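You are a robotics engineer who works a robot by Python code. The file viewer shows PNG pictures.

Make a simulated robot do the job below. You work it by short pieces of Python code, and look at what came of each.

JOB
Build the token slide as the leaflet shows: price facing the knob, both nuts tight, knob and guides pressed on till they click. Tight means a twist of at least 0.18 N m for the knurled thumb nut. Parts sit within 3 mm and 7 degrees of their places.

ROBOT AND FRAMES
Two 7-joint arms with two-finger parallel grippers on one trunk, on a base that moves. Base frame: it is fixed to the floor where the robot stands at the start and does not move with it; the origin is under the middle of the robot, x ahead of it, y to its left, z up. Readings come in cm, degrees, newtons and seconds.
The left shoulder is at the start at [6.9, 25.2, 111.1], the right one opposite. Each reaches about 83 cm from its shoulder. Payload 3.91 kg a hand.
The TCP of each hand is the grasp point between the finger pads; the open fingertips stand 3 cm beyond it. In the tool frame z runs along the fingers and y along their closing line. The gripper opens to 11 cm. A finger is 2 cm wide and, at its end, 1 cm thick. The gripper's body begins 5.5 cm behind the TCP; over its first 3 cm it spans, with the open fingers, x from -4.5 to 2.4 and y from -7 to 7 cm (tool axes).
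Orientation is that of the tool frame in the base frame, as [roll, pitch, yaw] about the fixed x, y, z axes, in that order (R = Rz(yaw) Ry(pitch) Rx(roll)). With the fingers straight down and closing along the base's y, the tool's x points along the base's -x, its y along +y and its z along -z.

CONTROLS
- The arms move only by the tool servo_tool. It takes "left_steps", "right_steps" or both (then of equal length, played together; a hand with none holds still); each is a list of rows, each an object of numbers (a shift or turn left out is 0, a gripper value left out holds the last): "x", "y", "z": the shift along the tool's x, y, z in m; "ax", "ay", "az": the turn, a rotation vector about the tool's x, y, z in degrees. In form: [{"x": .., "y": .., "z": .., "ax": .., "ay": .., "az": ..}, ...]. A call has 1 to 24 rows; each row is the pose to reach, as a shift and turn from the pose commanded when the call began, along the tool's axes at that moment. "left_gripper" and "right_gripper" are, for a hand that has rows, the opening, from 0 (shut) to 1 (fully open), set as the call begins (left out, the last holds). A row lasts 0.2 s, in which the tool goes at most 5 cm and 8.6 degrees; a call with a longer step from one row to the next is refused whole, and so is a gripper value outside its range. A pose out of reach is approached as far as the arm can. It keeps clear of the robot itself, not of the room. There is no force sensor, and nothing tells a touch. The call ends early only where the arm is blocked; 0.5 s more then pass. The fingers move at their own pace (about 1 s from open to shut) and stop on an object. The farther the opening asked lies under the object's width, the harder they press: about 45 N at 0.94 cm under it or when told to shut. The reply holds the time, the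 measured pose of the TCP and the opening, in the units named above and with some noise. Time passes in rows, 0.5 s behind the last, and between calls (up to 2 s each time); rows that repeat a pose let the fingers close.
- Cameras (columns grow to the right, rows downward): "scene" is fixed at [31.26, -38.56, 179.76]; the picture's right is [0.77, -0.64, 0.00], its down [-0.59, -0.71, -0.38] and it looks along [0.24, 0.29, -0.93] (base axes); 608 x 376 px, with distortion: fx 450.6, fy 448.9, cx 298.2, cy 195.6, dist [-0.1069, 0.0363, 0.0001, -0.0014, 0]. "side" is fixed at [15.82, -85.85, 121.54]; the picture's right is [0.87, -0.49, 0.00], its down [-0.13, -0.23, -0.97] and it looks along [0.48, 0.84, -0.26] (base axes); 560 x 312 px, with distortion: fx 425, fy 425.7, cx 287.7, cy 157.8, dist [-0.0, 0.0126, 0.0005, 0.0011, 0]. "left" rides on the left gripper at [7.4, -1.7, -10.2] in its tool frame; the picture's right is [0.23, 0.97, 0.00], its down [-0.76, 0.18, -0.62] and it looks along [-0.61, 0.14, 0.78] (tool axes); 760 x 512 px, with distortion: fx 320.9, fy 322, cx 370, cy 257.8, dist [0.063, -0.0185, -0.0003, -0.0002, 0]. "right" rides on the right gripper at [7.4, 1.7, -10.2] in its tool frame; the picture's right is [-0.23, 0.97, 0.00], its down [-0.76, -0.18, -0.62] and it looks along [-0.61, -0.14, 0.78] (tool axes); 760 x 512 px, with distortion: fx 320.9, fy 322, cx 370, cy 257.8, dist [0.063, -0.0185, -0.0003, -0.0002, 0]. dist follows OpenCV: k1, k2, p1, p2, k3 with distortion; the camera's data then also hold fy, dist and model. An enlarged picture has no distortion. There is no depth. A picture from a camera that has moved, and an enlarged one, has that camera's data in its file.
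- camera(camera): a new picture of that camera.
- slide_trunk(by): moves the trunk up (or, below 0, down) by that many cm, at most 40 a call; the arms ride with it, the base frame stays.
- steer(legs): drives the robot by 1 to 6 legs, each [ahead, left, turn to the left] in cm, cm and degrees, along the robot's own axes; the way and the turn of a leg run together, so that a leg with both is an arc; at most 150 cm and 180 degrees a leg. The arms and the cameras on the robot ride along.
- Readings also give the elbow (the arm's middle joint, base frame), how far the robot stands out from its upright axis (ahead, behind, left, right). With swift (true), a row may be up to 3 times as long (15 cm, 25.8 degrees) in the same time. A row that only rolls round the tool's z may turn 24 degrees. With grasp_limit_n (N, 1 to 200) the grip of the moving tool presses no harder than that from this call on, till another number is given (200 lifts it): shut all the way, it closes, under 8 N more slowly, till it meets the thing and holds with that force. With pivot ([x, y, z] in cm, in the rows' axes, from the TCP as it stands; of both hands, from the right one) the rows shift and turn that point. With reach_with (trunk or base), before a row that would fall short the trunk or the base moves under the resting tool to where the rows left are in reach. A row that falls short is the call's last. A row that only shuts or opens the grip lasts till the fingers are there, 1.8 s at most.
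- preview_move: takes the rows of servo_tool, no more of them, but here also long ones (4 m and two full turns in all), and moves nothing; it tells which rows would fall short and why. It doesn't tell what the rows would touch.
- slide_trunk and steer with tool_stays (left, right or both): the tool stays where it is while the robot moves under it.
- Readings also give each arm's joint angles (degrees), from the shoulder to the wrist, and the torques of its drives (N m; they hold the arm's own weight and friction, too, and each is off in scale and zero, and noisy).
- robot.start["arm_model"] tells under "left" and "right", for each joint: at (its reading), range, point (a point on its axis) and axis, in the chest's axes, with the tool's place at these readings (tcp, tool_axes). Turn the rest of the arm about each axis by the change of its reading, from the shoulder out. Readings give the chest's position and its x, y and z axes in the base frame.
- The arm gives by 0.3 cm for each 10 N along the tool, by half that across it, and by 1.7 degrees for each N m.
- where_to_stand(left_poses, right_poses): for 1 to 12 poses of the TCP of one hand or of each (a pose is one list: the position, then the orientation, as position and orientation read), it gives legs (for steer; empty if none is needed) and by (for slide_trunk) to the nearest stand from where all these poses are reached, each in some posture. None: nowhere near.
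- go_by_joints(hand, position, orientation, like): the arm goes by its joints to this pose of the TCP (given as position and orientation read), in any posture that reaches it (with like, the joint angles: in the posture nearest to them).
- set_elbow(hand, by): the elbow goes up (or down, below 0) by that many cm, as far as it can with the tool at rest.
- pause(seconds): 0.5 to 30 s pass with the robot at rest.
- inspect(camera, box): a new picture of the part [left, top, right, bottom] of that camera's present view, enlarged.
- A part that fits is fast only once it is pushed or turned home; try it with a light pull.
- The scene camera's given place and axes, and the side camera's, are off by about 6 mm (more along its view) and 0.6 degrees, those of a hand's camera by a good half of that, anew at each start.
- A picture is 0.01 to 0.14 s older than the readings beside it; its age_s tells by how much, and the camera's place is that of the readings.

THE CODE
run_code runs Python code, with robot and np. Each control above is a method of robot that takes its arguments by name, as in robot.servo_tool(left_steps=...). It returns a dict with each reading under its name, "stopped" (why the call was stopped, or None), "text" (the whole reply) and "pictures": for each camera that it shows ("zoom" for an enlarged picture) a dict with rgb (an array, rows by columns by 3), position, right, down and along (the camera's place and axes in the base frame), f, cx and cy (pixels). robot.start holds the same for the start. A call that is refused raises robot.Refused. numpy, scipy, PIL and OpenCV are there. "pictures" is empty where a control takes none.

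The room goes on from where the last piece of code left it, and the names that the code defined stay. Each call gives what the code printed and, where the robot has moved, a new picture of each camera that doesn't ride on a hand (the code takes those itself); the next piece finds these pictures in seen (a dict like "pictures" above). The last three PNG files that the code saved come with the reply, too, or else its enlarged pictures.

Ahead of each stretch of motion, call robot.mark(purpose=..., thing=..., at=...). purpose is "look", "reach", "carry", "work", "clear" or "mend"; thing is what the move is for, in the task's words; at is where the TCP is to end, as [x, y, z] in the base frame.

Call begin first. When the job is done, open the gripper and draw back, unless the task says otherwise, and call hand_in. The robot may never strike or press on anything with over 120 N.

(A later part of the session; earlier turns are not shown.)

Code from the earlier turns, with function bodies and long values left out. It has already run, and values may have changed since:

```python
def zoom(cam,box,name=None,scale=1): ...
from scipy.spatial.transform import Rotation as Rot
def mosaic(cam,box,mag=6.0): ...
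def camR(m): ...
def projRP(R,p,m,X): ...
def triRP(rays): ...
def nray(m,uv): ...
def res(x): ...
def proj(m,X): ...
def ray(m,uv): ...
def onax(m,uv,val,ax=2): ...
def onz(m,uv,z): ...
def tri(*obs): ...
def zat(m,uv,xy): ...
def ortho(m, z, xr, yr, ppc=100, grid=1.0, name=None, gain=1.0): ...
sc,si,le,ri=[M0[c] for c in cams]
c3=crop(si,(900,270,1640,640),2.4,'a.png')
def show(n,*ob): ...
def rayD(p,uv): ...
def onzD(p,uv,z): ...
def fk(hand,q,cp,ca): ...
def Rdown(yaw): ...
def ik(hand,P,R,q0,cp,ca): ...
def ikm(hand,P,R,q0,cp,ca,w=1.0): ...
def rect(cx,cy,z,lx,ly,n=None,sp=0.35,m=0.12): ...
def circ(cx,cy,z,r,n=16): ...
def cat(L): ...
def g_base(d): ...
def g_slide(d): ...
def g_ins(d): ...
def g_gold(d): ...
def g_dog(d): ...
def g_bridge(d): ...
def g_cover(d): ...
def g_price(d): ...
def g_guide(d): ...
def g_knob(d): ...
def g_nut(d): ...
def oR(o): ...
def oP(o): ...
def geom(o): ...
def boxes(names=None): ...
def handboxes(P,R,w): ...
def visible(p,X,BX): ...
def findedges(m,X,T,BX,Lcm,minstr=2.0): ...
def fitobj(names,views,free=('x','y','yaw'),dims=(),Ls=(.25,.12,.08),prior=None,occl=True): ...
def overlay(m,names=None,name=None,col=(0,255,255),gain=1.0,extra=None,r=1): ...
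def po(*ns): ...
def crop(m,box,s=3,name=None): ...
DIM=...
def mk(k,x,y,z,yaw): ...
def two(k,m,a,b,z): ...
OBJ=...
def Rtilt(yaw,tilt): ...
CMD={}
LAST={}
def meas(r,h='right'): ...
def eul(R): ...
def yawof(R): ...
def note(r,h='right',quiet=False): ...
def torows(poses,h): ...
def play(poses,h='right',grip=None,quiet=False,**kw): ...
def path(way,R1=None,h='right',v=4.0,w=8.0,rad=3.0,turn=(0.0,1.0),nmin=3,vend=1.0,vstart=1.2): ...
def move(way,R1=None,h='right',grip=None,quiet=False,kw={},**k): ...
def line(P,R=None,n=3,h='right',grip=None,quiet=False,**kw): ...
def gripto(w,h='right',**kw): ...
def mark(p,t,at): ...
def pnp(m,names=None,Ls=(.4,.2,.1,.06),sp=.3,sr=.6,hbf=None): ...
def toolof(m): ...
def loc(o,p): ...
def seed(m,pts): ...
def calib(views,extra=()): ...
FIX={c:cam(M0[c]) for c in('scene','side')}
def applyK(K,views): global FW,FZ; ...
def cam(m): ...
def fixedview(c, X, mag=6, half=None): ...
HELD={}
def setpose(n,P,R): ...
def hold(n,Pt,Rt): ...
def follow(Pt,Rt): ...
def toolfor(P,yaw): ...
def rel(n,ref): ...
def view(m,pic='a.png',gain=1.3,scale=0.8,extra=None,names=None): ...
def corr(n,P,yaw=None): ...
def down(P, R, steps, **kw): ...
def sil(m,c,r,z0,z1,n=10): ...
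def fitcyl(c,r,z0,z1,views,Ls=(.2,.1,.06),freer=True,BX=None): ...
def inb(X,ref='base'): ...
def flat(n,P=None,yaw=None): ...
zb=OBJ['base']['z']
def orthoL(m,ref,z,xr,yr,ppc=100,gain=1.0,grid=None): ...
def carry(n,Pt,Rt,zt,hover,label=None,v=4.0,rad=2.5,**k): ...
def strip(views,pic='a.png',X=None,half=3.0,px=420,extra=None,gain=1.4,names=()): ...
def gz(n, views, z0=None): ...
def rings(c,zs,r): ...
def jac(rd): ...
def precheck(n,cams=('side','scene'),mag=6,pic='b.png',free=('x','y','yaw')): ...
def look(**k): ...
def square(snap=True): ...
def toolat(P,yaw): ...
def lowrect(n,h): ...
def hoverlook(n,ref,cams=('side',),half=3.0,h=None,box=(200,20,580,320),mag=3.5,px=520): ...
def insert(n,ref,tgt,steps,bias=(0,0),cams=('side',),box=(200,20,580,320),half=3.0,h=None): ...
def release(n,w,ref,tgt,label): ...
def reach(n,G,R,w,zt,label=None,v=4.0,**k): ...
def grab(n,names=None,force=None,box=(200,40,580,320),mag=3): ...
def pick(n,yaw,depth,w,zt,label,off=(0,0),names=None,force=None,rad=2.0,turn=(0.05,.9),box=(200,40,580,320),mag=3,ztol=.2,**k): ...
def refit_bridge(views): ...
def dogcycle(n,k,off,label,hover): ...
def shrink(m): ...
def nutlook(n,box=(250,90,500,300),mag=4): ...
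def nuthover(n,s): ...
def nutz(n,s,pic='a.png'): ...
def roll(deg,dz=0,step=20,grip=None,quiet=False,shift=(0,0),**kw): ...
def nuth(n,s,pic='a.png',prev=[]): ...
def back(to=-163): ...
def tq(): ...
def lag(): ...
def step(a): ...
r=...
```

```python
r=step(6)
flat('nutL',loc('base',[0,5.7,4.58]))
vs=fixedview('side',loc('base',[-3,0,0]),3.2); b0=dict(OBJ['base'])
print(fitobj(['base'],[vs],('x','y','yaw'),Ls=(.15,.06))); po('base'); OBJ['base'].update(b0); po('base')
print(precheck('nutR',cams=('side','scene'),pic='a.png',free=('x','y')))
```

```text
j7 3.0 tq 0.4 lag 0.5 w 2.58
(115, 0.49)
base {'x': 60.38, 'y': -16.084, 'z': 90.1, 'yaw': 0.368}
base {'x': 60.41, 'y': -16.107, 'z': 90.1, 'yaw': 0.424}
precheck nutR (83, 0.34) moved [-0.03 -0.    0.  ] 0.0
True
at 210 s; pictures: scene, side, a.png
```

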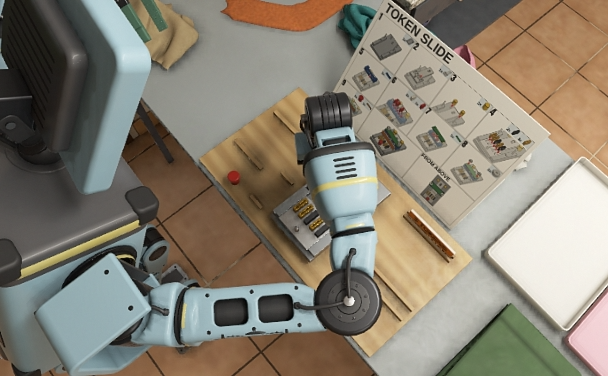

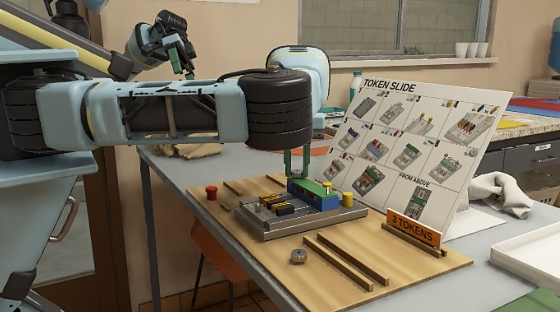

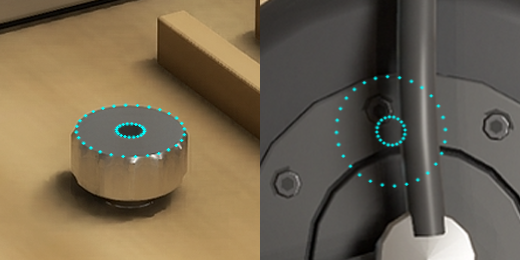

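```python
mark('clear','left nut',CMD['right'][0]+[0,0,3]); gripto(3.7,quiet=True)
G=oP(OBJ['nutR'])+[0,0,2.0]
P0=CMD['right'][0]; mark('reach','right nut',G)
r=move([[P0[0],P0[1],100.0],[G[0],G[1],100.0],G+[0,0,1.4]],Rdown(135),rad=2.0,turn=(.12,.85),vend=.4)
m,d=nutlook('nutR'); Pc,Rc=toolof(m); z0=dict(OBJ['nutR'])
print(fitobj(['nutR'],[m],('x','y','z'),Ls=(.1,.06)),(Rc.T@(oP(OBJ['nutR'])-Pc)).round(3)); d2=oP(OBJ['nutR'])-Pc; OBJ['nutR'].update(z0); view(m,scale=.4)
```

```text
t213.6 P[ 48.22 -31.49  91.9 ] rpy[-180.0, 0.1, 134.9] w3.66 q[112, 84, -84, 122, -91, 90, -97] tq[9.48, 1.62, 7.8, 0.71, 0.0, -0.14, 0.09] dP[-0.2  -0.    0.17] dR[-0.07 -0.07 -0.1 ]
pnp 8 0.16 sd [0.08  0.023 0.079 0.079 0.078 0.081]
 tool by camera [ 48.33 -31.5   91.81] - meas [ 0.11 -0.01 -0.09] - cmd [-0.1  -0.01  0.08] rot-cmd [-0.07 -0.07 -0.07]
(50, 0.31)
nutR {'x': 48.383, 'y': -31.441, 'z': 88.33, 'yaw': 0.172}
nut-tool [ 0.057  0.058 -3.484] in tool [0.007 0.081 3.484]
(51, 0.12) [-0.031  0.073  3.554]
at 214 s; pictures: scene, side, a.png
```

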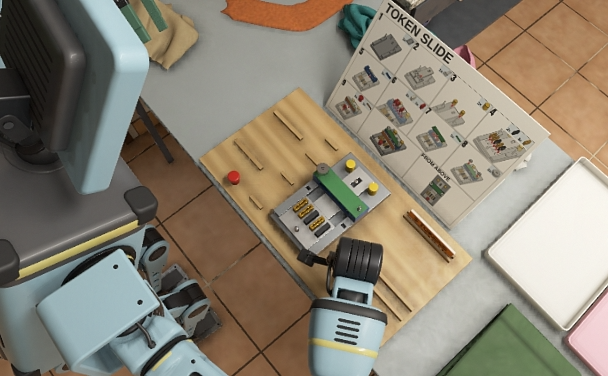

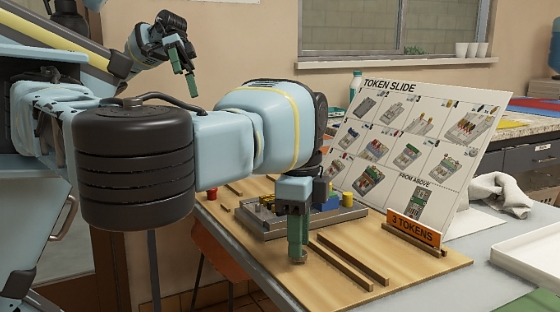

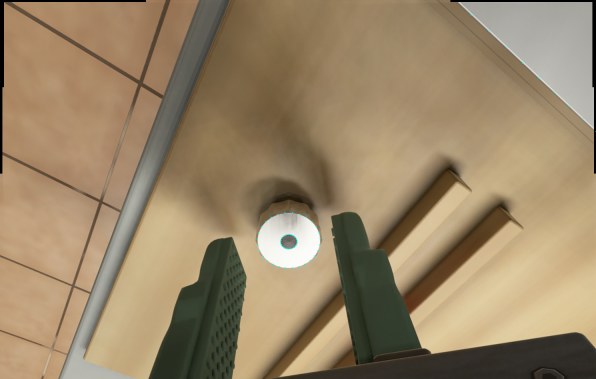

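```python
G=CMD['right'][0]+[d2[0]*.7,d2[1]*.7,-1.5]
r=play([(G+[0,0,s],CMD['right'][1]) for s in (1.1,.55,.15,0)],quiet=True)
r=gripto(0)
m,d=nutlook('nutR'); Pc,Rc=toolof(m); print(fitobj(['nutR'],[m],('x','y','z'),Ls=(.1,.06))); hold('nutR',Pc,Rc); square(False)
Pt,Rt=toolat(loc('base',[0,-5.7,4.5+1.6]),203)
r=carry('nutR',Pt,Rt,100.0,.5,'right nut',rad=1.5,turn=(.12,.9),vend=.5)
m=nuthover('nutR',-1)
```

```text
t215.3 P[ 48.38 -31.48  90.14] rpy[-180.0, 0.1, 134.9] w2.55 q[110, 83, -85, 121, -93, 88, -97] tq[10.15, 1.43, 7.98, 0.67, 0.11, -0.09, 0.06] dP[-0.1  -0.01 -0.09] dR[-0.07 -0.07 -0.1 ]
pnp 6 0.07 sd [0.08  0.022 0.079 0.079 0.077 0.078]
 tool by camera [ 48.43 -31.47  90.19] - meas [0.05 0.01 0.05] - cmd [-0.05 -0.   -0.04] rot-cmd [-0.07 -0.07 -0.09]
(41, 0.27)
nutR {'x': 48.333, 'y': -31.408, 'z': 88.33, 'yaw': 0.172}
nut-tool [-0.097  0.064 -1.856] in tool [ 0.117 -0.024  1.855]
(42, 0.25)
held nutR [ 0.11 -0.03  1.87] [ 0.07  0.07 45.26]
t218.2 P[ 60.54 -21.53  98.75] rpy[-179.9, 0.1, -157.2] w2.55 q[118, 55, -80, 100, -88, 100, -158] tq[17.38, -0.71, 8.53, -0.1, 0.07, -0.06, 0.11] dP[0.   0.21 0.18] dR[-0.05 -0.13 -0.2 ]
pnp 482 0.91 sd [0.013 0.01  0.008 0.041 0.03  0.014]
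 tool by camera [ 60.61 -21.59  98.67] - meas [ 0.07 -0.06 -0.08] - cmd [0.07 0.15 0.1 ] rot-cmd [-0.3  -0.16 -0.11]
by hand (array([ 0.079, -5.557,  6.695]), array([-0.26,  0.22, 67.73]))
(72, 0.23) (array([ 0.1  , -5.551,  6.664]), array([-0.26,  0.22, 67.73]))
in tool [ 0.085 -0.029  1.904]
at 218 s; pictures: scene, side, a.png
```

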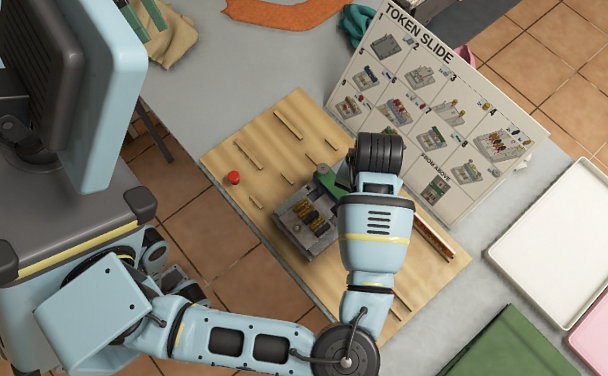

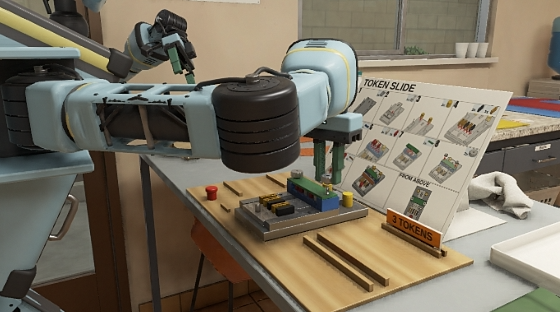

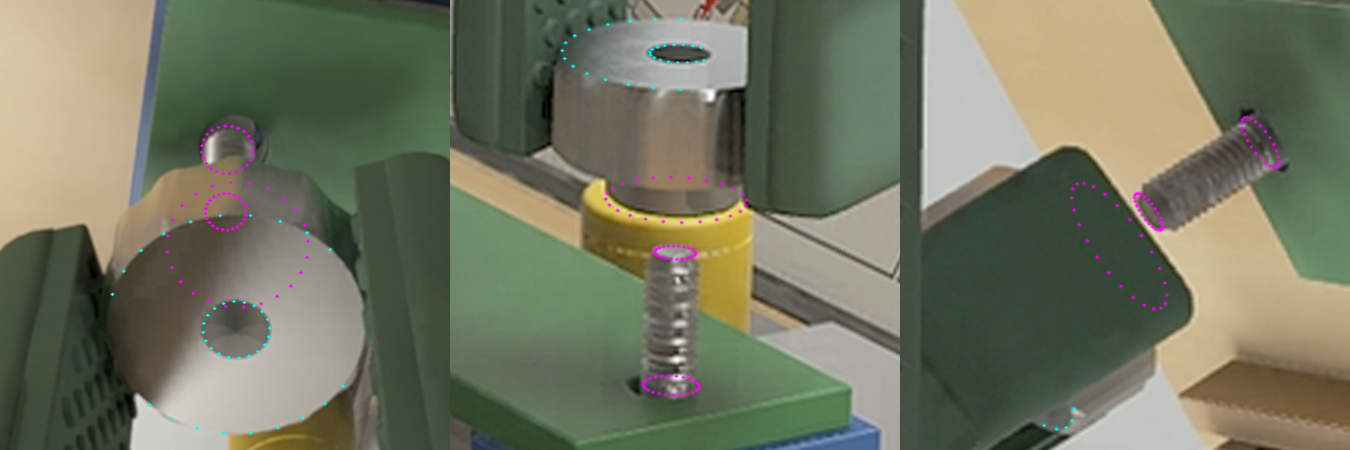

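```python
hold('nutR',*toolof(m))
Pt,Rt=corr('nutR',loc('base',[-.01,-5.67,4.5+1.6]))
r=down(Pt,Rt,[.45,.2,-.05,-.3,-.5])
m=look(pic=None); print(rel('nutR','base'))
if rel('nutR','base')[0][2]<5.8:
    r=down(Pt,Rt,[-.8,-1.1,-1.3])
m=nutz('nutR',-1)
```

```text
held nutR [ 0.09 -0.03  1.9 ] [-0.   -0.   45.26]
t219.5 P[ 60.53 -21.76  97.57] rpy[-180.0, 0.1, -157.2] w2.55 q[117, 56, -80, 100, -89, 99, -158] tq[16.84, -0.17, 8.58, 0.1, 0.0, -0.09, 0.05] dP[0.1  0.1  0.06] dR[ 0.04 -0.09 -0.2 ]
pnp 451 0.9 sd [0.013 0.009 0.008 0.043 0.028 0.014]
 tool by camera [ 60.57 -21.75  97.62] - meas [0.04 0.01 0.05] - cmd [0.14 0.11 0.11] rot-cmd [-0.31 -0.11 -0.18]
(array([ 0.057, -5.711,  5.616]), array([-0.21,  0.25, 67.66]))
t220.3 P[ 60.55 -21.79  96.93] rpy[-180.0, 0.2, -157.2] w2.55 q[117, 56, -80, 101, -90, 98, -158] tq[14.11, -0.39, 6.79, 0.02, -0.07, 0.04, 0.11] dP[0.12 0.07 0.22] dR[ 0.08 -0.18 -0.2 ]
pnp 441 0.96 sd [0.014 0.009 0.009 0.046 0.031 0.016]
 tool by camera [ 60.52 -21.72  96.97] - meas [-0.03  0.07  0.04] - cmd [0.09 0.14 0.26] rot-cmd [-0.24 -0.17 -0.12]
by hand (array([ 0.006, -5.678,  4.968]), array([-0.25,  0.17, 67.72]))
at 220 s; pictures: scene, side, a.png
```

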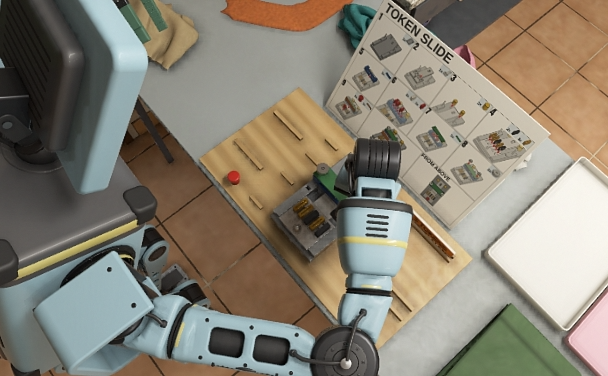

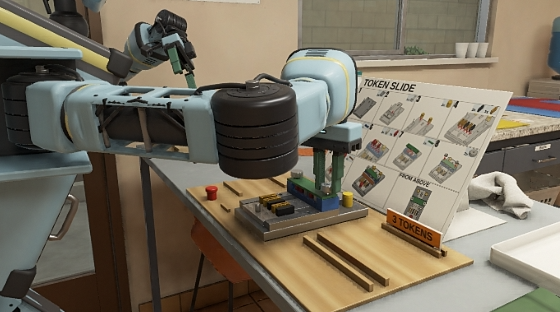

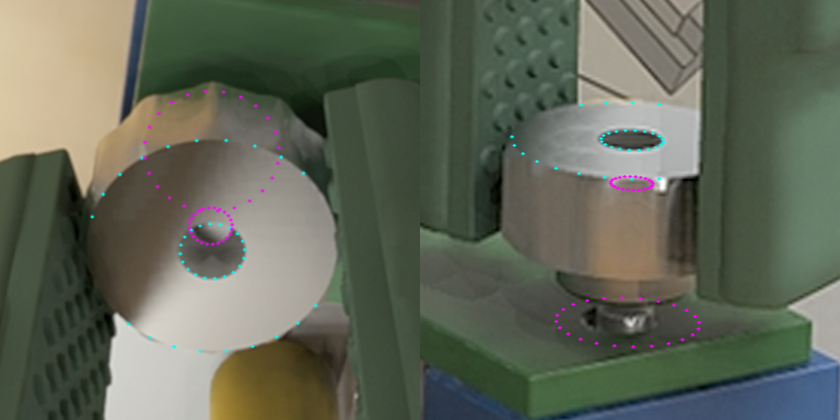

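```python
HELD.clear(); mark('work','right nut',CMD['right'][0])
nuth('nutR',-1)
r=roll(165-LAST['right_joint angles'][6],dz=-.03,shift=(-.06,-.04),step=23)
nuth('nutR',-1)
for i in range(3):
    if r['stopped'] or tq()>.2 or OBJ['nutR']['z']-zb>4.93: break
    back()
    r=roll(165-LAST['right_joint angles'][6],step=23)
    nuth('nutR',-1)
```

```text
nut top (32, 0.37) 4.979 tq7 0.11 j7 -158.4
t223.7 P[ 60.49 -21.69  96.78] rpy[180.0, 0.3, -120.0] w2.55 q[120, 56, -84, 101, -88, 97, 165] tq[15.24, 1.48, 7.48, -0.53, -0.17, 0.46, 0.07] dP[0.12 0.21 0.1 ] dR[ 0.26 -0.15  0.4 ]
nut top (40, 0.34) 4.889 tq7 0.07 j7 164.7
t228.5 P[ 60.36 -21.77  96.73] rpy[179.8, 0.1, -152.4] w2.58 q[117, 56, -81, 101, -89, 98, -163] tq[16.88, 0.08, 8.31, 0.6, 0.12, -0.03, 0.09] dP[-0.01  0.13  0.05] dR[0.22 0.   0.  ]
t232.0 P[ 60.37 -21.82  96.73] rpy[179.9, 0.0, -120.7] w2.57 q[120, 56, -83, 101, -88, 97, 165] tq[16.79, 0.73, 8.43, 0.06, -0.13, 0.37, 0.1] dP[-0.    0.08  0.05] dR[ 0.05  0.09 -0.2 ]
nut top (39, 0.32) 4.8 tq7 0.1 j7 165.3
t236.5 P[ 60.32 -21.81  96.85] rpy[179.8, 0.1, -152.0] w2.53 q[118, 56, -81, 101, -89, 98, -164] tq[16.91, 0.16, 8.57, 0.0, -0.09, 0.01, 0.09] dP[-0.05  0.09  0.17] dR[0.22 0.01 0.2 ]
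t240.1 P[ 60.37 -21.84  96.69] rpy[179.8, -0.1, -120.8] w2.53 q[121, 56, -85, 101, -88, 96, 165] tq[15.93, 0.61, 8.01, 0.18, 0.2, 0.41, 0.09] dP[-0.    0.06  0.01] dR[ 0.02  0.22 -0.1 ]
nut top (38, 0.38) 4.705 tq7 0.09 j7 165.3
t244.7 P[ 60.42 -21.8   96.68] rpy[179.9, 0.0, -152.1] w2.54 q[118, 56, -81, 101, -89, 98, -163] tq[16.8, 0.13, 8.55, 0.05, -0.12, 0.01, 0.08] dP[0.05 0.1  0.  ] dR[0.09 0.05 0.  ]
t248.2 P[ 60.4  -21.76  96.54] rpy[179.8, 0.0, -120.9] w2.54 q[120, 56, -84, 101, -88, 97, 165] tq[17.72, 0.64, 9.72, -0.75, -0.62, -0.13, 0.11] dP[ 0.03  0.14 -0.14] dR[ 0.1   0.17 -0.4 ]
nut top (39, 0.3) 4.615 tq7 0.11 j7 165.3
at 248 s; pictures: scene, side, a.png
```

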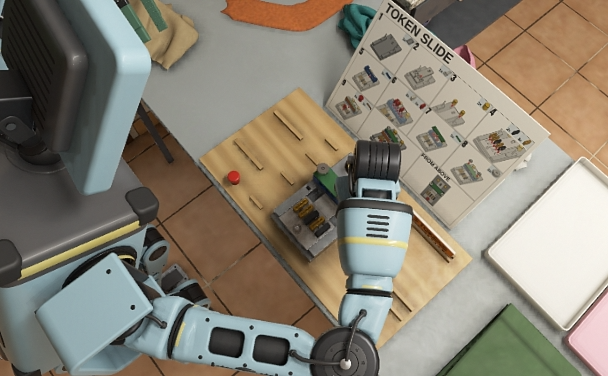

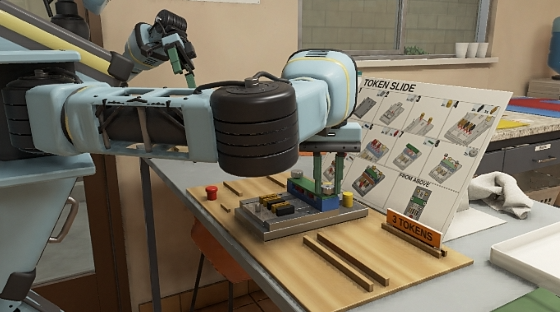

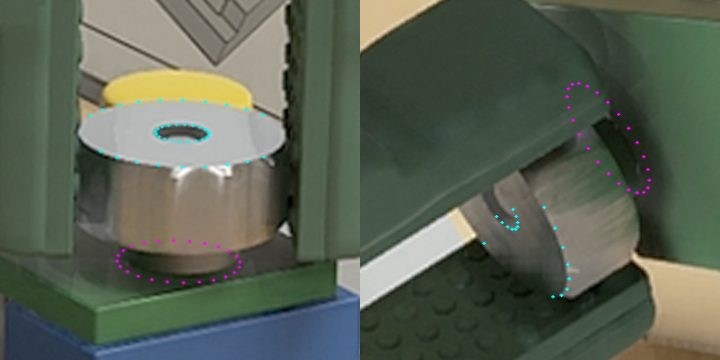

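```python
back()
r=roll(118,step=20,quiet=True); print('j7',LAST['right_joint angles'][6],'tq',tq(),'lag',lag())
for i in range(8):
    if tq()>=.37 or r['stopped']: break
    r=step(15 if tq()<.2 else float(np.clip((.41-tq())/.0125,4,15)))
nuth('nutR',-1)
```

```text
t252.7 P[ 60.33 -21.79  96.83] rpy[-180.0, 0.1, -152.5] w2.56 q[119, 56, -82, 101, -88, 97, -163] tq[17.04, 0.27, 8.66, -0.19, -0.4, -0.02, 0.1] dP[-0.04  0.11  0.15] dR[ 0.05 -0.09  0.2 ]
j7 -44.6 tq 0.03 lag 0.1
j7 -29.7 tq 0.15 lag 0.2 w 2.56
j7 -14.7 tq 0.18 lag 0.1 w 2.55
j7 -0.2 tq 0.33 lag 0.4 w 2.52
j7 5.7 tq 0.44 lag 0.9 w 2.52
nut top (34, 0.32) 4.57 tq7 0.44 j7 5.7
at 257 s; pictures: scene, side, a.png
```

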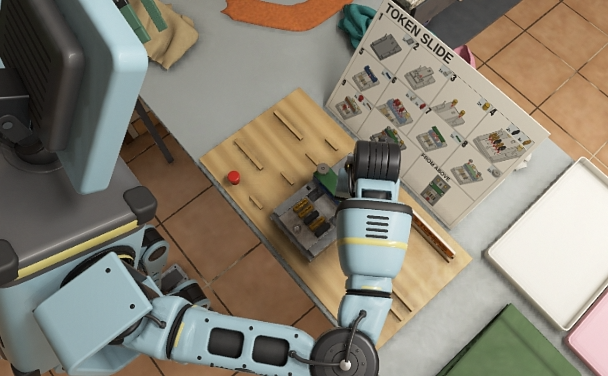

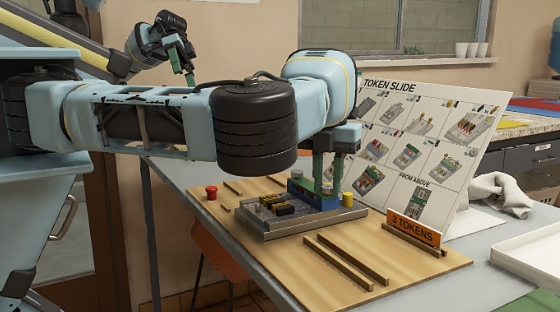

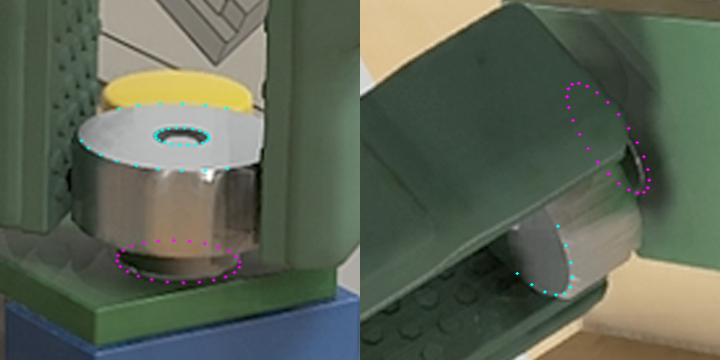

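```python
flat('nutR',loc('base',[0,-5.7,4.57]))
mark('clear','right nut',CMD['right'][0]+[0,0,3]); gripto(4.0,quiet=True)
K0=oP(OBJ['knob']); vs=fixedview('side',K0); vc=fixedview('scene',K0); vl=fixedview('left',K0)
o=fitcyl(K0,1.087,K0[2]-2.5,K0[2]-1.3,[vs,vc],freer=False); print(o,K0)
o2=fitcyl(K0,1.38,K0[2]-.55,K0[2]-.4,[vs,vc]); print(o2)
strip([vs,vc],'b.png',X=K0-[0,0,1.3],half=2.2,px=330,extra=np.vstack([rings(K0,[K0[2]-2.7],1.087),rings(K0,[K0[2]-.47],o2[0][2])]))
if np.linalg.norm(o[0][:2]-K0[:2])<.1 and o[2]<.8:
    DIM['knob']['r']=float(o2[0][2]); G=K0+[0,0,3-1.15]
    r=reach('knob',G,Rdown(0),None,100.0,'knob',rad=2.0,turn=(.1,.8))
    r=gripto(0)
    m=look(pic=None,box=(130,0,630,320),mag=3); Pc,Rc=toolof(m)
    print(fitobj(['knob'],[m],('x','y'),Ls=(.25,.1,.06))); po('knob'); hold('knob',Pc,Rc); square(False); view(m,scale=.45)
```

```text
(array([45.776,  2.842,  1.087]), [20, 18], 0.26, array([0.089, 0.26 ])) [45.707  2.68  89.396]
(array([45.726,  2.666,  1.375]), [20, 20], 0.17, array([0.065, 0.185]))
at 258 s; pictures: scene, side, b.png
```

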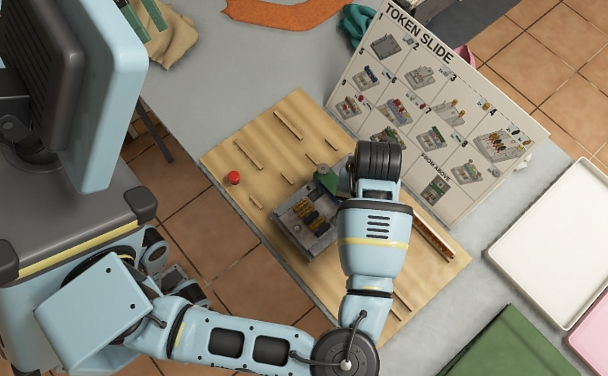

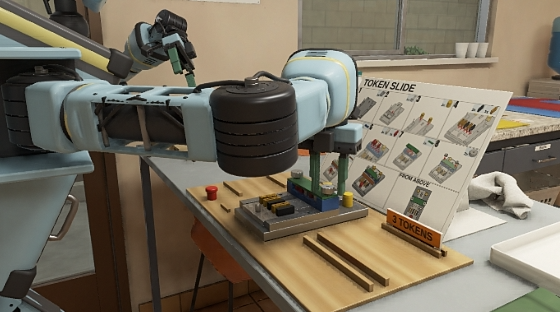

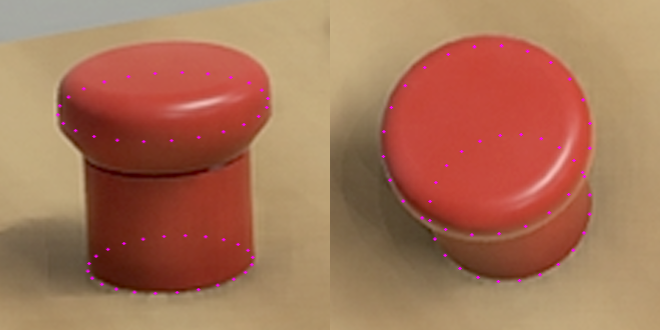

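```python
DIM['knob']['r']=1.38; G=K0+[0,0,3-1.1]
r=reach('knob',G,Rdown(0),None,100.0,'knob',rad=2.0,turn=(.1,.8))
r=gripto(0)
m=look(pic=None,box=(130,0,630,320),mag=3); Pc,Rc=toolof(m)
print(fitobj(['knob'],[m],('x','y'),Ls=(.25,.1,.06))); po('knob'); hold('knob',Pc,Rc); square(False); view(m,scale=.45)
```

```text
t260.6 P[45.64  2.72 91.33] rpy[179.9, 0.2, 0.3] w3.98 q[118, 28, -91, 125, -92, 89, 97] tq[15.99, -0.01, 7.64, 0.8, -0.03, -0.12, 0.1] dP[-0.07  0.04  0.03] dR[-0.1  0.2  0.3]
t261.1 P[45.64  2.72 91.33] rpy[179.9, 0.2, 0.3] w2.60 q[118, 28, -91, 125, -92, 89, 97] tq[16.01, -0.88, 7.67, 0.38, 0.07, -0.07, 0.06] dP[-0.07  0.04  0.03] dR[-0.1  0.2  0.3]
pnp 0 0.0 sd [0.08 0.08 0.08 0.08 0.08 0.08]
 tool by camera [45.67  2.7  91.31] - meas [ 0.03 -0.02 -0.02] - cmd [-0.03  0.02  0.02] rot-cmd [-0.1  0.2  0.3]
(11, 0.25)
knob {'x': 45.73, 'y': 2.69, 'z': 89.396, 'yaw': 0.099}
held knob [0.06 0.01 1.92] [  0.1  -0.2 179.8]
at 261 s; pictures: scene, side, a.png
```

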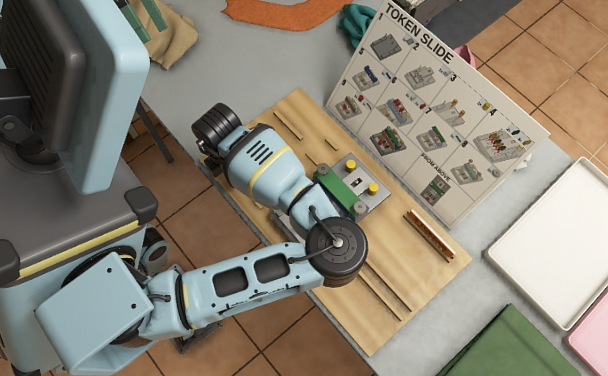

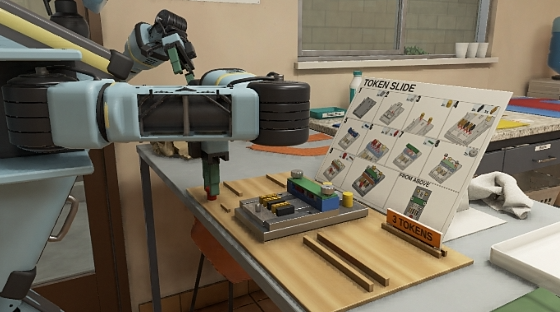

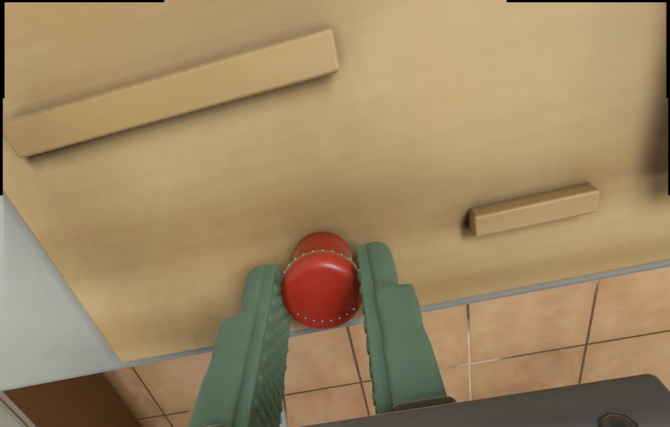

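```python
vs=fixedview('side',loc('slide',[0,0,0]),4); print(fitobj(['slide'],[vs,fixedview('scene',loc('slide',[0,0,0]),5)],('x',),Ls=(.15,.06)),rel('slide','base'))
HELD['p']=np.array([.04,0,1.95]); PINS=[-3.98,0]
Pt,Rt=toolat(loc('slide',[*PINS,2.7]),0)
r=carry('knob',Pt,Rt,97.8,2.1,'knob',rad=1.8,vend=.5)
m=look(pic=None); X=loc('slide',[*PINS,1.57]); vs=fixedview('side',X,6); vl=fixedview('left',X,6)
print('by hand',rel('knob','slide')); z=OBJ['knob']['z']; zs=OBJ['slide']['z']
o=fitcyl(oP(OBJ['knob']),1.087,z-2.55,z-1.5,[vs,vl],Ls=(.15,.06),freer=False); print('knob low',inb(o[0],'slide'),o[1:])
o=fitcyl(X,.485,zs+.2,zs+1.2,[m,vs,vl],Ls=(.12,.06),freer=False); print('pin',inb(o[0],'slide'),o[1:])
e=np.vstack([rings(X,[zs],.5),rings(X,[zs+1.57],.33),rings(oP(OBJ['knob']),[z-2.7],1.087)])
strip([m,vs,vl],X=X+[0,0,.5],half=2.6,px=450,extra=e)
```

```text
(146, 0.69) (array([-8.078, -0.009, -0.195]), array([ 0.  ,  0.  , -0.28]))
t263.3 P[ 48.43 -16.12  96.62] rpy[179.9, 0.2, 0.3] w2.60 q[119, 62, -83, 129, -85, 96, 67] tq[13.99, 0.0, 7.78, 0.09, 0.16, -0.02, 0.04] dP[ 0.12  0.06 -0.03] dR[-0.1  0.2  0.3]
pnp 439 0.79 sd [0.022 0.015 0.008 0.077 0.044 0.028]
 tool by camera [ 48.49 -16.17  96.66] - meas [ 0.06 -0.05  0.04] - cmd [0.18 0.01 0.  ] rot-cmd [-0.32  0.05  0.41]
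by hand (array([-3.801,  0.002,  4.803]), array([-0.32,  0.05,  0.07]))
knob low [-3.913 -0.072] ([15, 12], 0.15, array([0.005, 0.015]))
pin [-4.006 -0.053] ([1, 20, 20], 0.09, array([0.003, 0.01 ]))
at 263 s; pictures: scene, side, a.png
```

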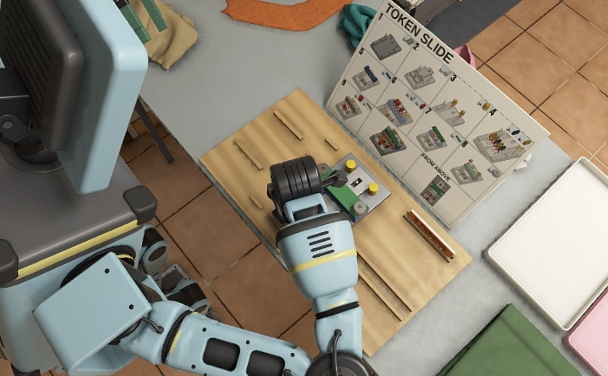

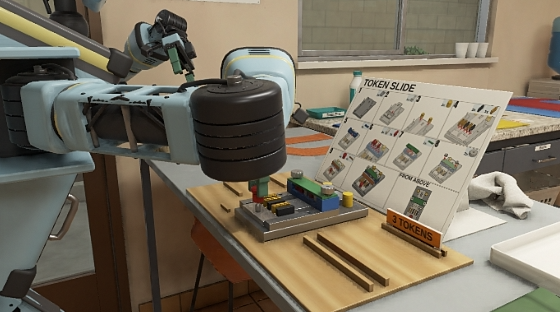

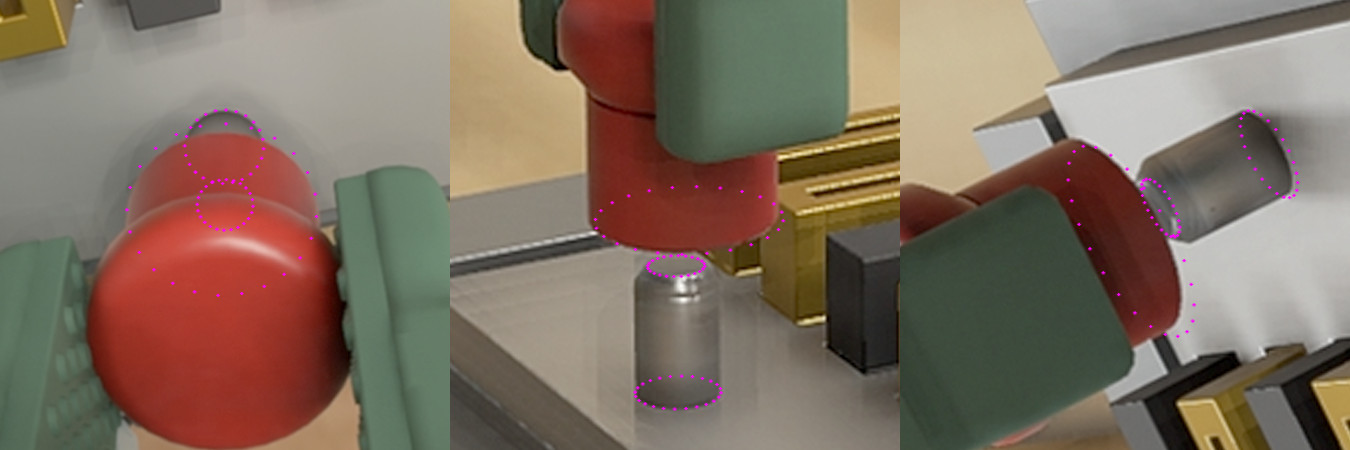

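```python
flat('knob',loc('slide',[-3.98+.095,-.01,4.80])); hold('knob',*toolof(m))
Pt,Rt=corr('knob',loc('slide',[*PINS,2.7]))
r=down(Pt,Rt,[1.95,1.65,1.3,.9])
ims=[]; e=rings(X,[zs],1.087)
if r['right_position'][2]-CMD['right'][0][2]<.22:
    mark('work','knob',Pt)
    r=down(Pt,Rt,[.5,.1,-.3,-.7,-1.05,-1.05])
m=look(pic=None); print(rel('knob','slide'))
strip([m,fixedview('side',X,6),fixedview('left',X,6)],X=X+[0,0,-.3],half=2.4,px=420,extra=e)
```

```text
held knob [-0.04  0.01  1.95] [  0.32  -0.05 179.8 ]
t264.5 P[ 48.34 -16.07  95.61] rpy[179.8, 0.1, 0.3] w2.60 q[118, 62, -83, 130, -87, 95, 67] tq[12.19, -0.5, 6.92, 0.97, 0.58, -0.28, 0.08] dP[0.12 0.11 0.16] dR[-0.2  0.1  0.3]
t265.8 P[ 48.3  -16.05  94.47] rpy[179.9, -0.1, 0.2] w2.60 q[118, 63, -86, 130, -88, 93, 67] tq[6.21, -0.31, 0.47, 0.88, 0.14, -0.33, 0.09] dP[0.08 0.13 0.97] dR[-0.1 -0.1  0.2]
pnp 436 0.7 sd [0.016 0.011 0.006 0.061 0.04  0.029]
 tool by camera [ 48.38 -16.19  94.58] - meas [ 0.08 -0.14  0.11] - cmd [ 0.17 -0.02  1.07] rot-cmd [-0.13 -0.14  0.41]
(array([-3.988, -0.025,  2.722]), array([ 0.19, -0.2 ,  0.06]))
at 266 s; pictures: scene, side, a.png
```

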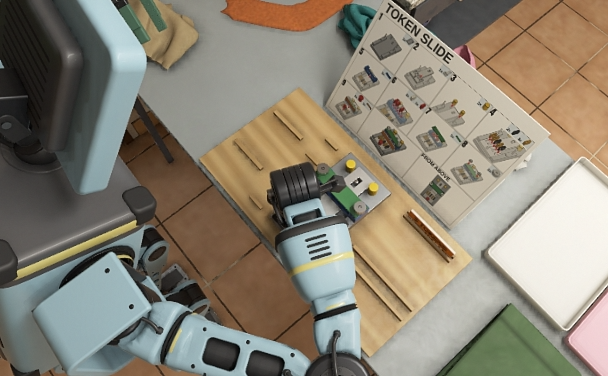

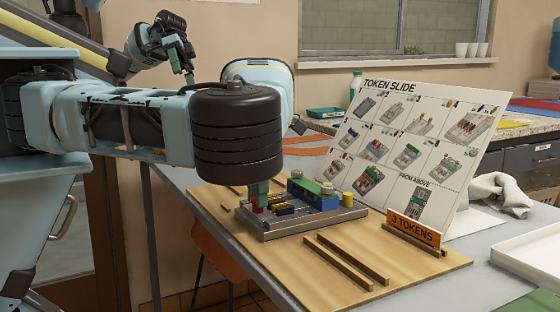

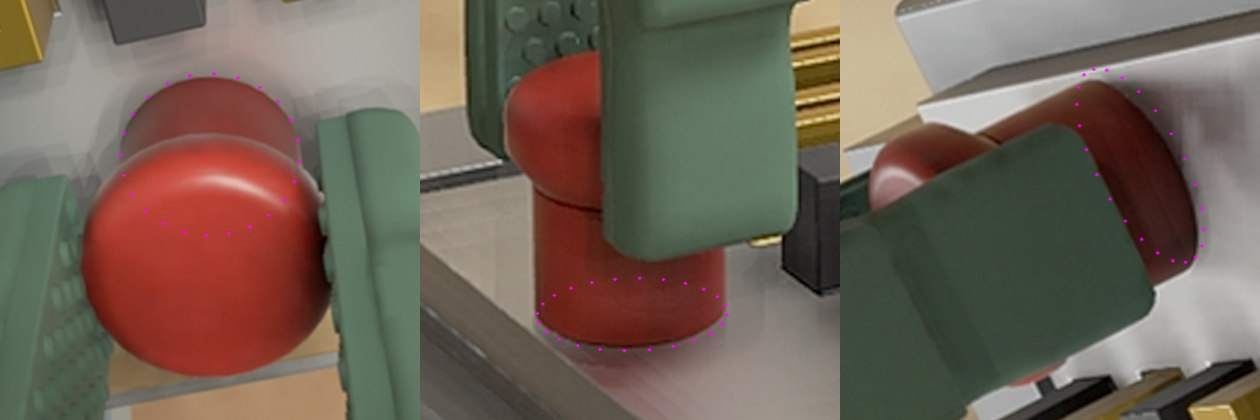

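```python
ims=[]
r=down(Pt,Rt,[-.5,-.05],quiet=True)
r=gripto(3.3); ims.append(fixedview('side',X,6))
r=gripto(0,grasp_limit_n=2); ims.append(fixedview('side',X,6))
r=down(Pt,Rt,[.12,.27]); ims.append(fixedview('side',X,6))
strip(ims,X=X+[0,0,-.8],extra=e,half=2.4,px=480)
```

```text
t267.2 P[ 48.13 -16.12  94.64] rpy[179.9, 0.0, 0.2] w3.30 q[118, 62, -85, 130, -87, 94, 67] tq[13.6, -0.8, 7.28, -0.16, 0.13, -0.04, 0.02] dP[-0.09  0.06  0.14] dR[-0.1 -0.   0.2]
t268.0 P[ 48.14 -16.    94.65] rpy[179.8, -0.1, 0.1] w2.69 q[118, 62, -85, 130, -88, 94, 67] tq[12.69, -1.4, 6.62, 0.2, 0.24, -0.29, 0.09] dP[-0.08  0.18  0.15] dR[-0.2 -0.1  0.1]
t268.7 P[ 48.15 -16.01  94.7 ] rpy[179.9, 0.0, 0.1] w2.69 q[118, 63, -85, 130, -87, 94, 67] tq[14.78, 0.11, 8.79, -0.02, 0.15, -0.05, 0.03] dP[-0.07  0.17 -0.12] dR[-0.1 -0.   0.1]
at 269 s; pictures: scene, side, a.png
```

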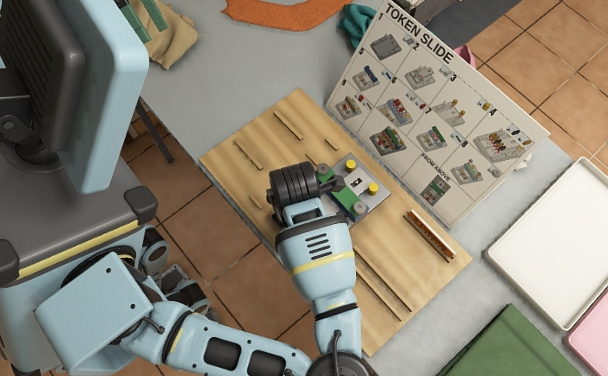

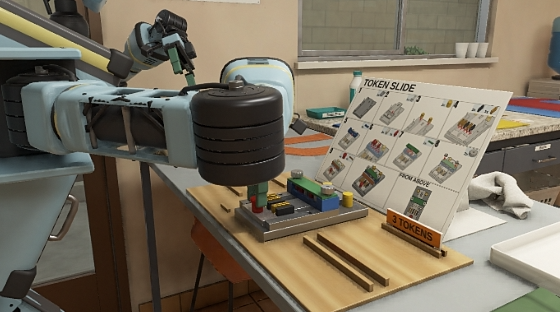

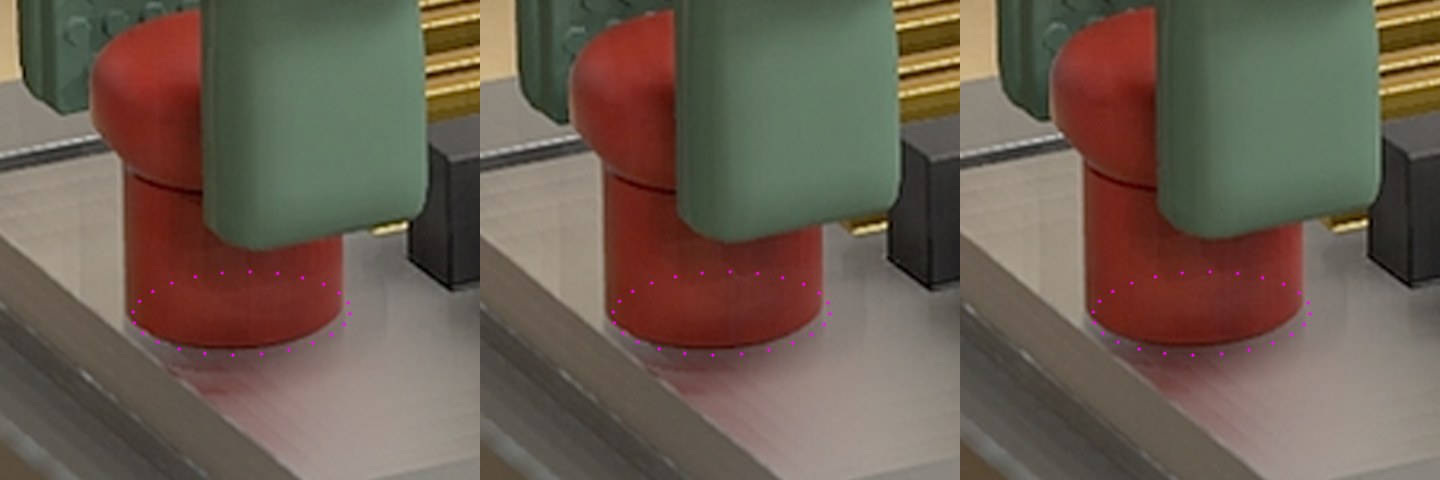

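```python
HELD.clear(); flat('knob',loc('slide',[*PINS,2.7]),0)
mark('clear','knob',Pt+[0,0,3])
r=down(Pt,Rt,[0.0],quiet=True); r=gripto(3.5,grasp_limit_n=200,quiet=True)
c3['RP']=FIX['side']
cn=loc('price',[-.29,-6.37,0]); print('top',zat(c3,(1602,420),cn),'bottom',zat(c3,(1580,628),cn))
a=orthoL(sc,'base',0,(-4.8,-3.2),(4.8,6.6),150,1.3,.5)
ok=precheck('price',cams=('side','scene'),mag=5,pic=None,free=('x','y','yaw'))
if ok:
    m=pick('price',90.56,1.25,None,100.0,'price plate',box=(100,0,680,330),mag=2.5,rad=2.5,turn=(.1,.85)); square()
    view(m,scale=.5)
```

```text
top [ 69.62  -41.376  90.767] bottom [ 69.621 -41.377  88.159]
precheck price (111, 0.28) moved [-0.03 -0.03  0.  ] -0.1
t273.7 P[ 69.73 -34.93  92.64] rpy[179.9, 0.0, 90.5] w3.51 q[115, 50, -84, 63, -94, 92, -78] tq[19.16, 0.52, 7.44, 0.5, 0.14, -0.14, 0.02] dP[-0.11  0.06  0.08] dR[ 0.   -0.1  -0.06]
t274.4 P[ 69.73 -34.94  92.63] rpy[180.0, 0.0, 90.5] w0.49 q[115, 50, -84, 63, -94, 92, -78] tq[19.64, 0.38, 7.36, 0.76, 0.1, -0.09, 0.06] dP[-0.11  0.05  0.07] dR[ 0.   -0.   -0.06]
pnp 0 0.0 sd [0.08 0.08 0.08 0.08 0.08 0.08]
 tool by camera [ 69.78 -34.96  92.59] - meas [ 0.05 -0.02 -0.04] - cmd [-0.05  0.02  0.04] rot-cmd [-0.    0.   -0.06]
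(22, 0.18)
price {'x': 69.775, 'y': -34.847, 'z': 90.808, 'yaw': 0.517}
held price [ 0.12 -0.01  1.79] [ 0.   -0.   90.02]
at 274 s; pictures: scene, side, a.png
```

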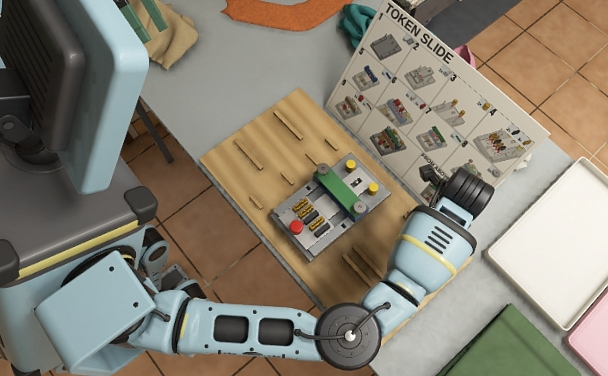

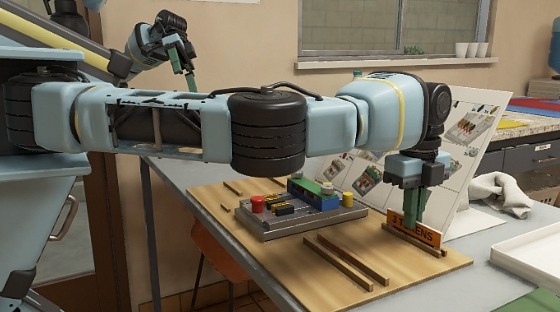

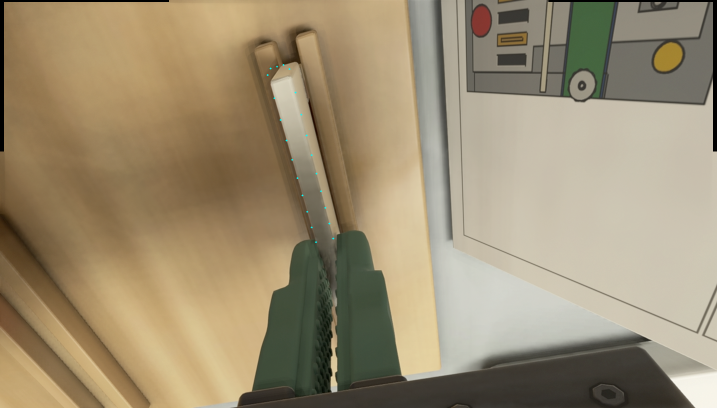

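```python
OBJ['price'].update(y=-35.02); vs=fixedview('side',oP(OBJ['price']),5)
print(fitobj(['price'],[m,vs],('x','y','yaw'),Ls=(.08,.05))); po('price'); hold('price',*toolof(m)); square()
sv=mosaic('scene',[265,145,400,265]); print(fitobj(['slide'],[sv],('x','y','yaw'),Ls=(.15,.06)),rel('slide','base'))
for n in ['gold3','gold1','black1','gold2','black2']: fitobj([n],[sv],('x','y','yaw'),Ls=(.15,.06))
print(fitobj(['cover'],[sv],('x','y','yaw'),Ls=(.15,.06)),rel('cover','base')); refit_bridge([sv])
ZP=2.63
Pt,Rt=toolat(loc('base',[-4.0,0,ZP]),90+OBJ['base']['yaw'])
r=carry('price',Pt-[.05,.03,0],Rt,102.2,2.1,'price plate',rad=1.6,vend=.5)
m=look(pic=None); vs=fixedview('side',loc('base',[-4,0,2]),5); vl=fixedview('left',loc('base',[-4,0,2]),6)
print('by hand',rel('price','base'))
print(fitobj(['price'],[m,vs],('x','y','z','yaw','roll'),Ls=(.1,.06),prior=dict(x=.05,y=.05,z=.05,yaw=.15,roll=.3)),rel('price','base'))
def legs(h): return np.vstack([rect(0,s*5.7,-h,.6,1.0,(2,3),m=0)[0] for s in(-1,1)])@oR(OBJ['price']).T+oP(OBJ['price'])
ex_=np.vstack([legs(2.63),legs(3.8)])
strip([vs,vl],'b.png',X=loc('base',[-4,5.7,1]),half=2.2,px=400,extra=ex_,names=['base'])
strip([m,vs],'c.png',X=loc('base',[-4,-5.7,1]),half=2.2,px=400,extra=ex_,names=['base'])
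view(m,scale=.55,extra=ex_)
```

```text
(62, 0.68)
price {'x': 69.812, 'y': -35.045, 'z': 90.808, 'yaw': 0.976}
held price [-0.08  0.03  1.79] [ 0.   -0.   90.48]
(185, 0.72) (array([-8.125,  0.001, -0.195]), array([ 0.  ,  0.  , -0.54]))
(54, 0.53) (array([-0.044,  0.039,  2.956]), array([ 0.  ,  0.  , -0.23]))
bridge (32, 0.33) (array([ 0.016, -0.096,  2.487]), array([0.  , 0.  , 0.01]))
t277.2 P[ 56.39 -16.18  96.68] rpy[179.9, 0.0, 90.5] w0.49 q[117, 54, -82, 112, -88, 97, -33] tq[16.21, -0.51, 8.25, 0.17, 0.08, -0.11, 0.04] dP[ 0.06 -0.1   0.06] dR[ 0.   -0.1   0.08]
pnp 530 0.95 sd [0.007 0.009 0.006 0.034 0.02  0.016]
 tool by camera [ 56.47 -16.11  96.62] - meas [ 0.08  0.07 -0.06] - cmd [ 0.14 -0.03  0.  ] rot-cmd [0.06 0.   0.23]
by hand (array([-3.912, -0.056,  4.733]), array([0.06, 0.  , 0.23]))
(58, 0.18) (array([-3.965, -0.065,  4.627]), array([0.06, 0.  , 0.29]))
at 277 s; pictures: scene, side, b.png, c.png, a.png
```

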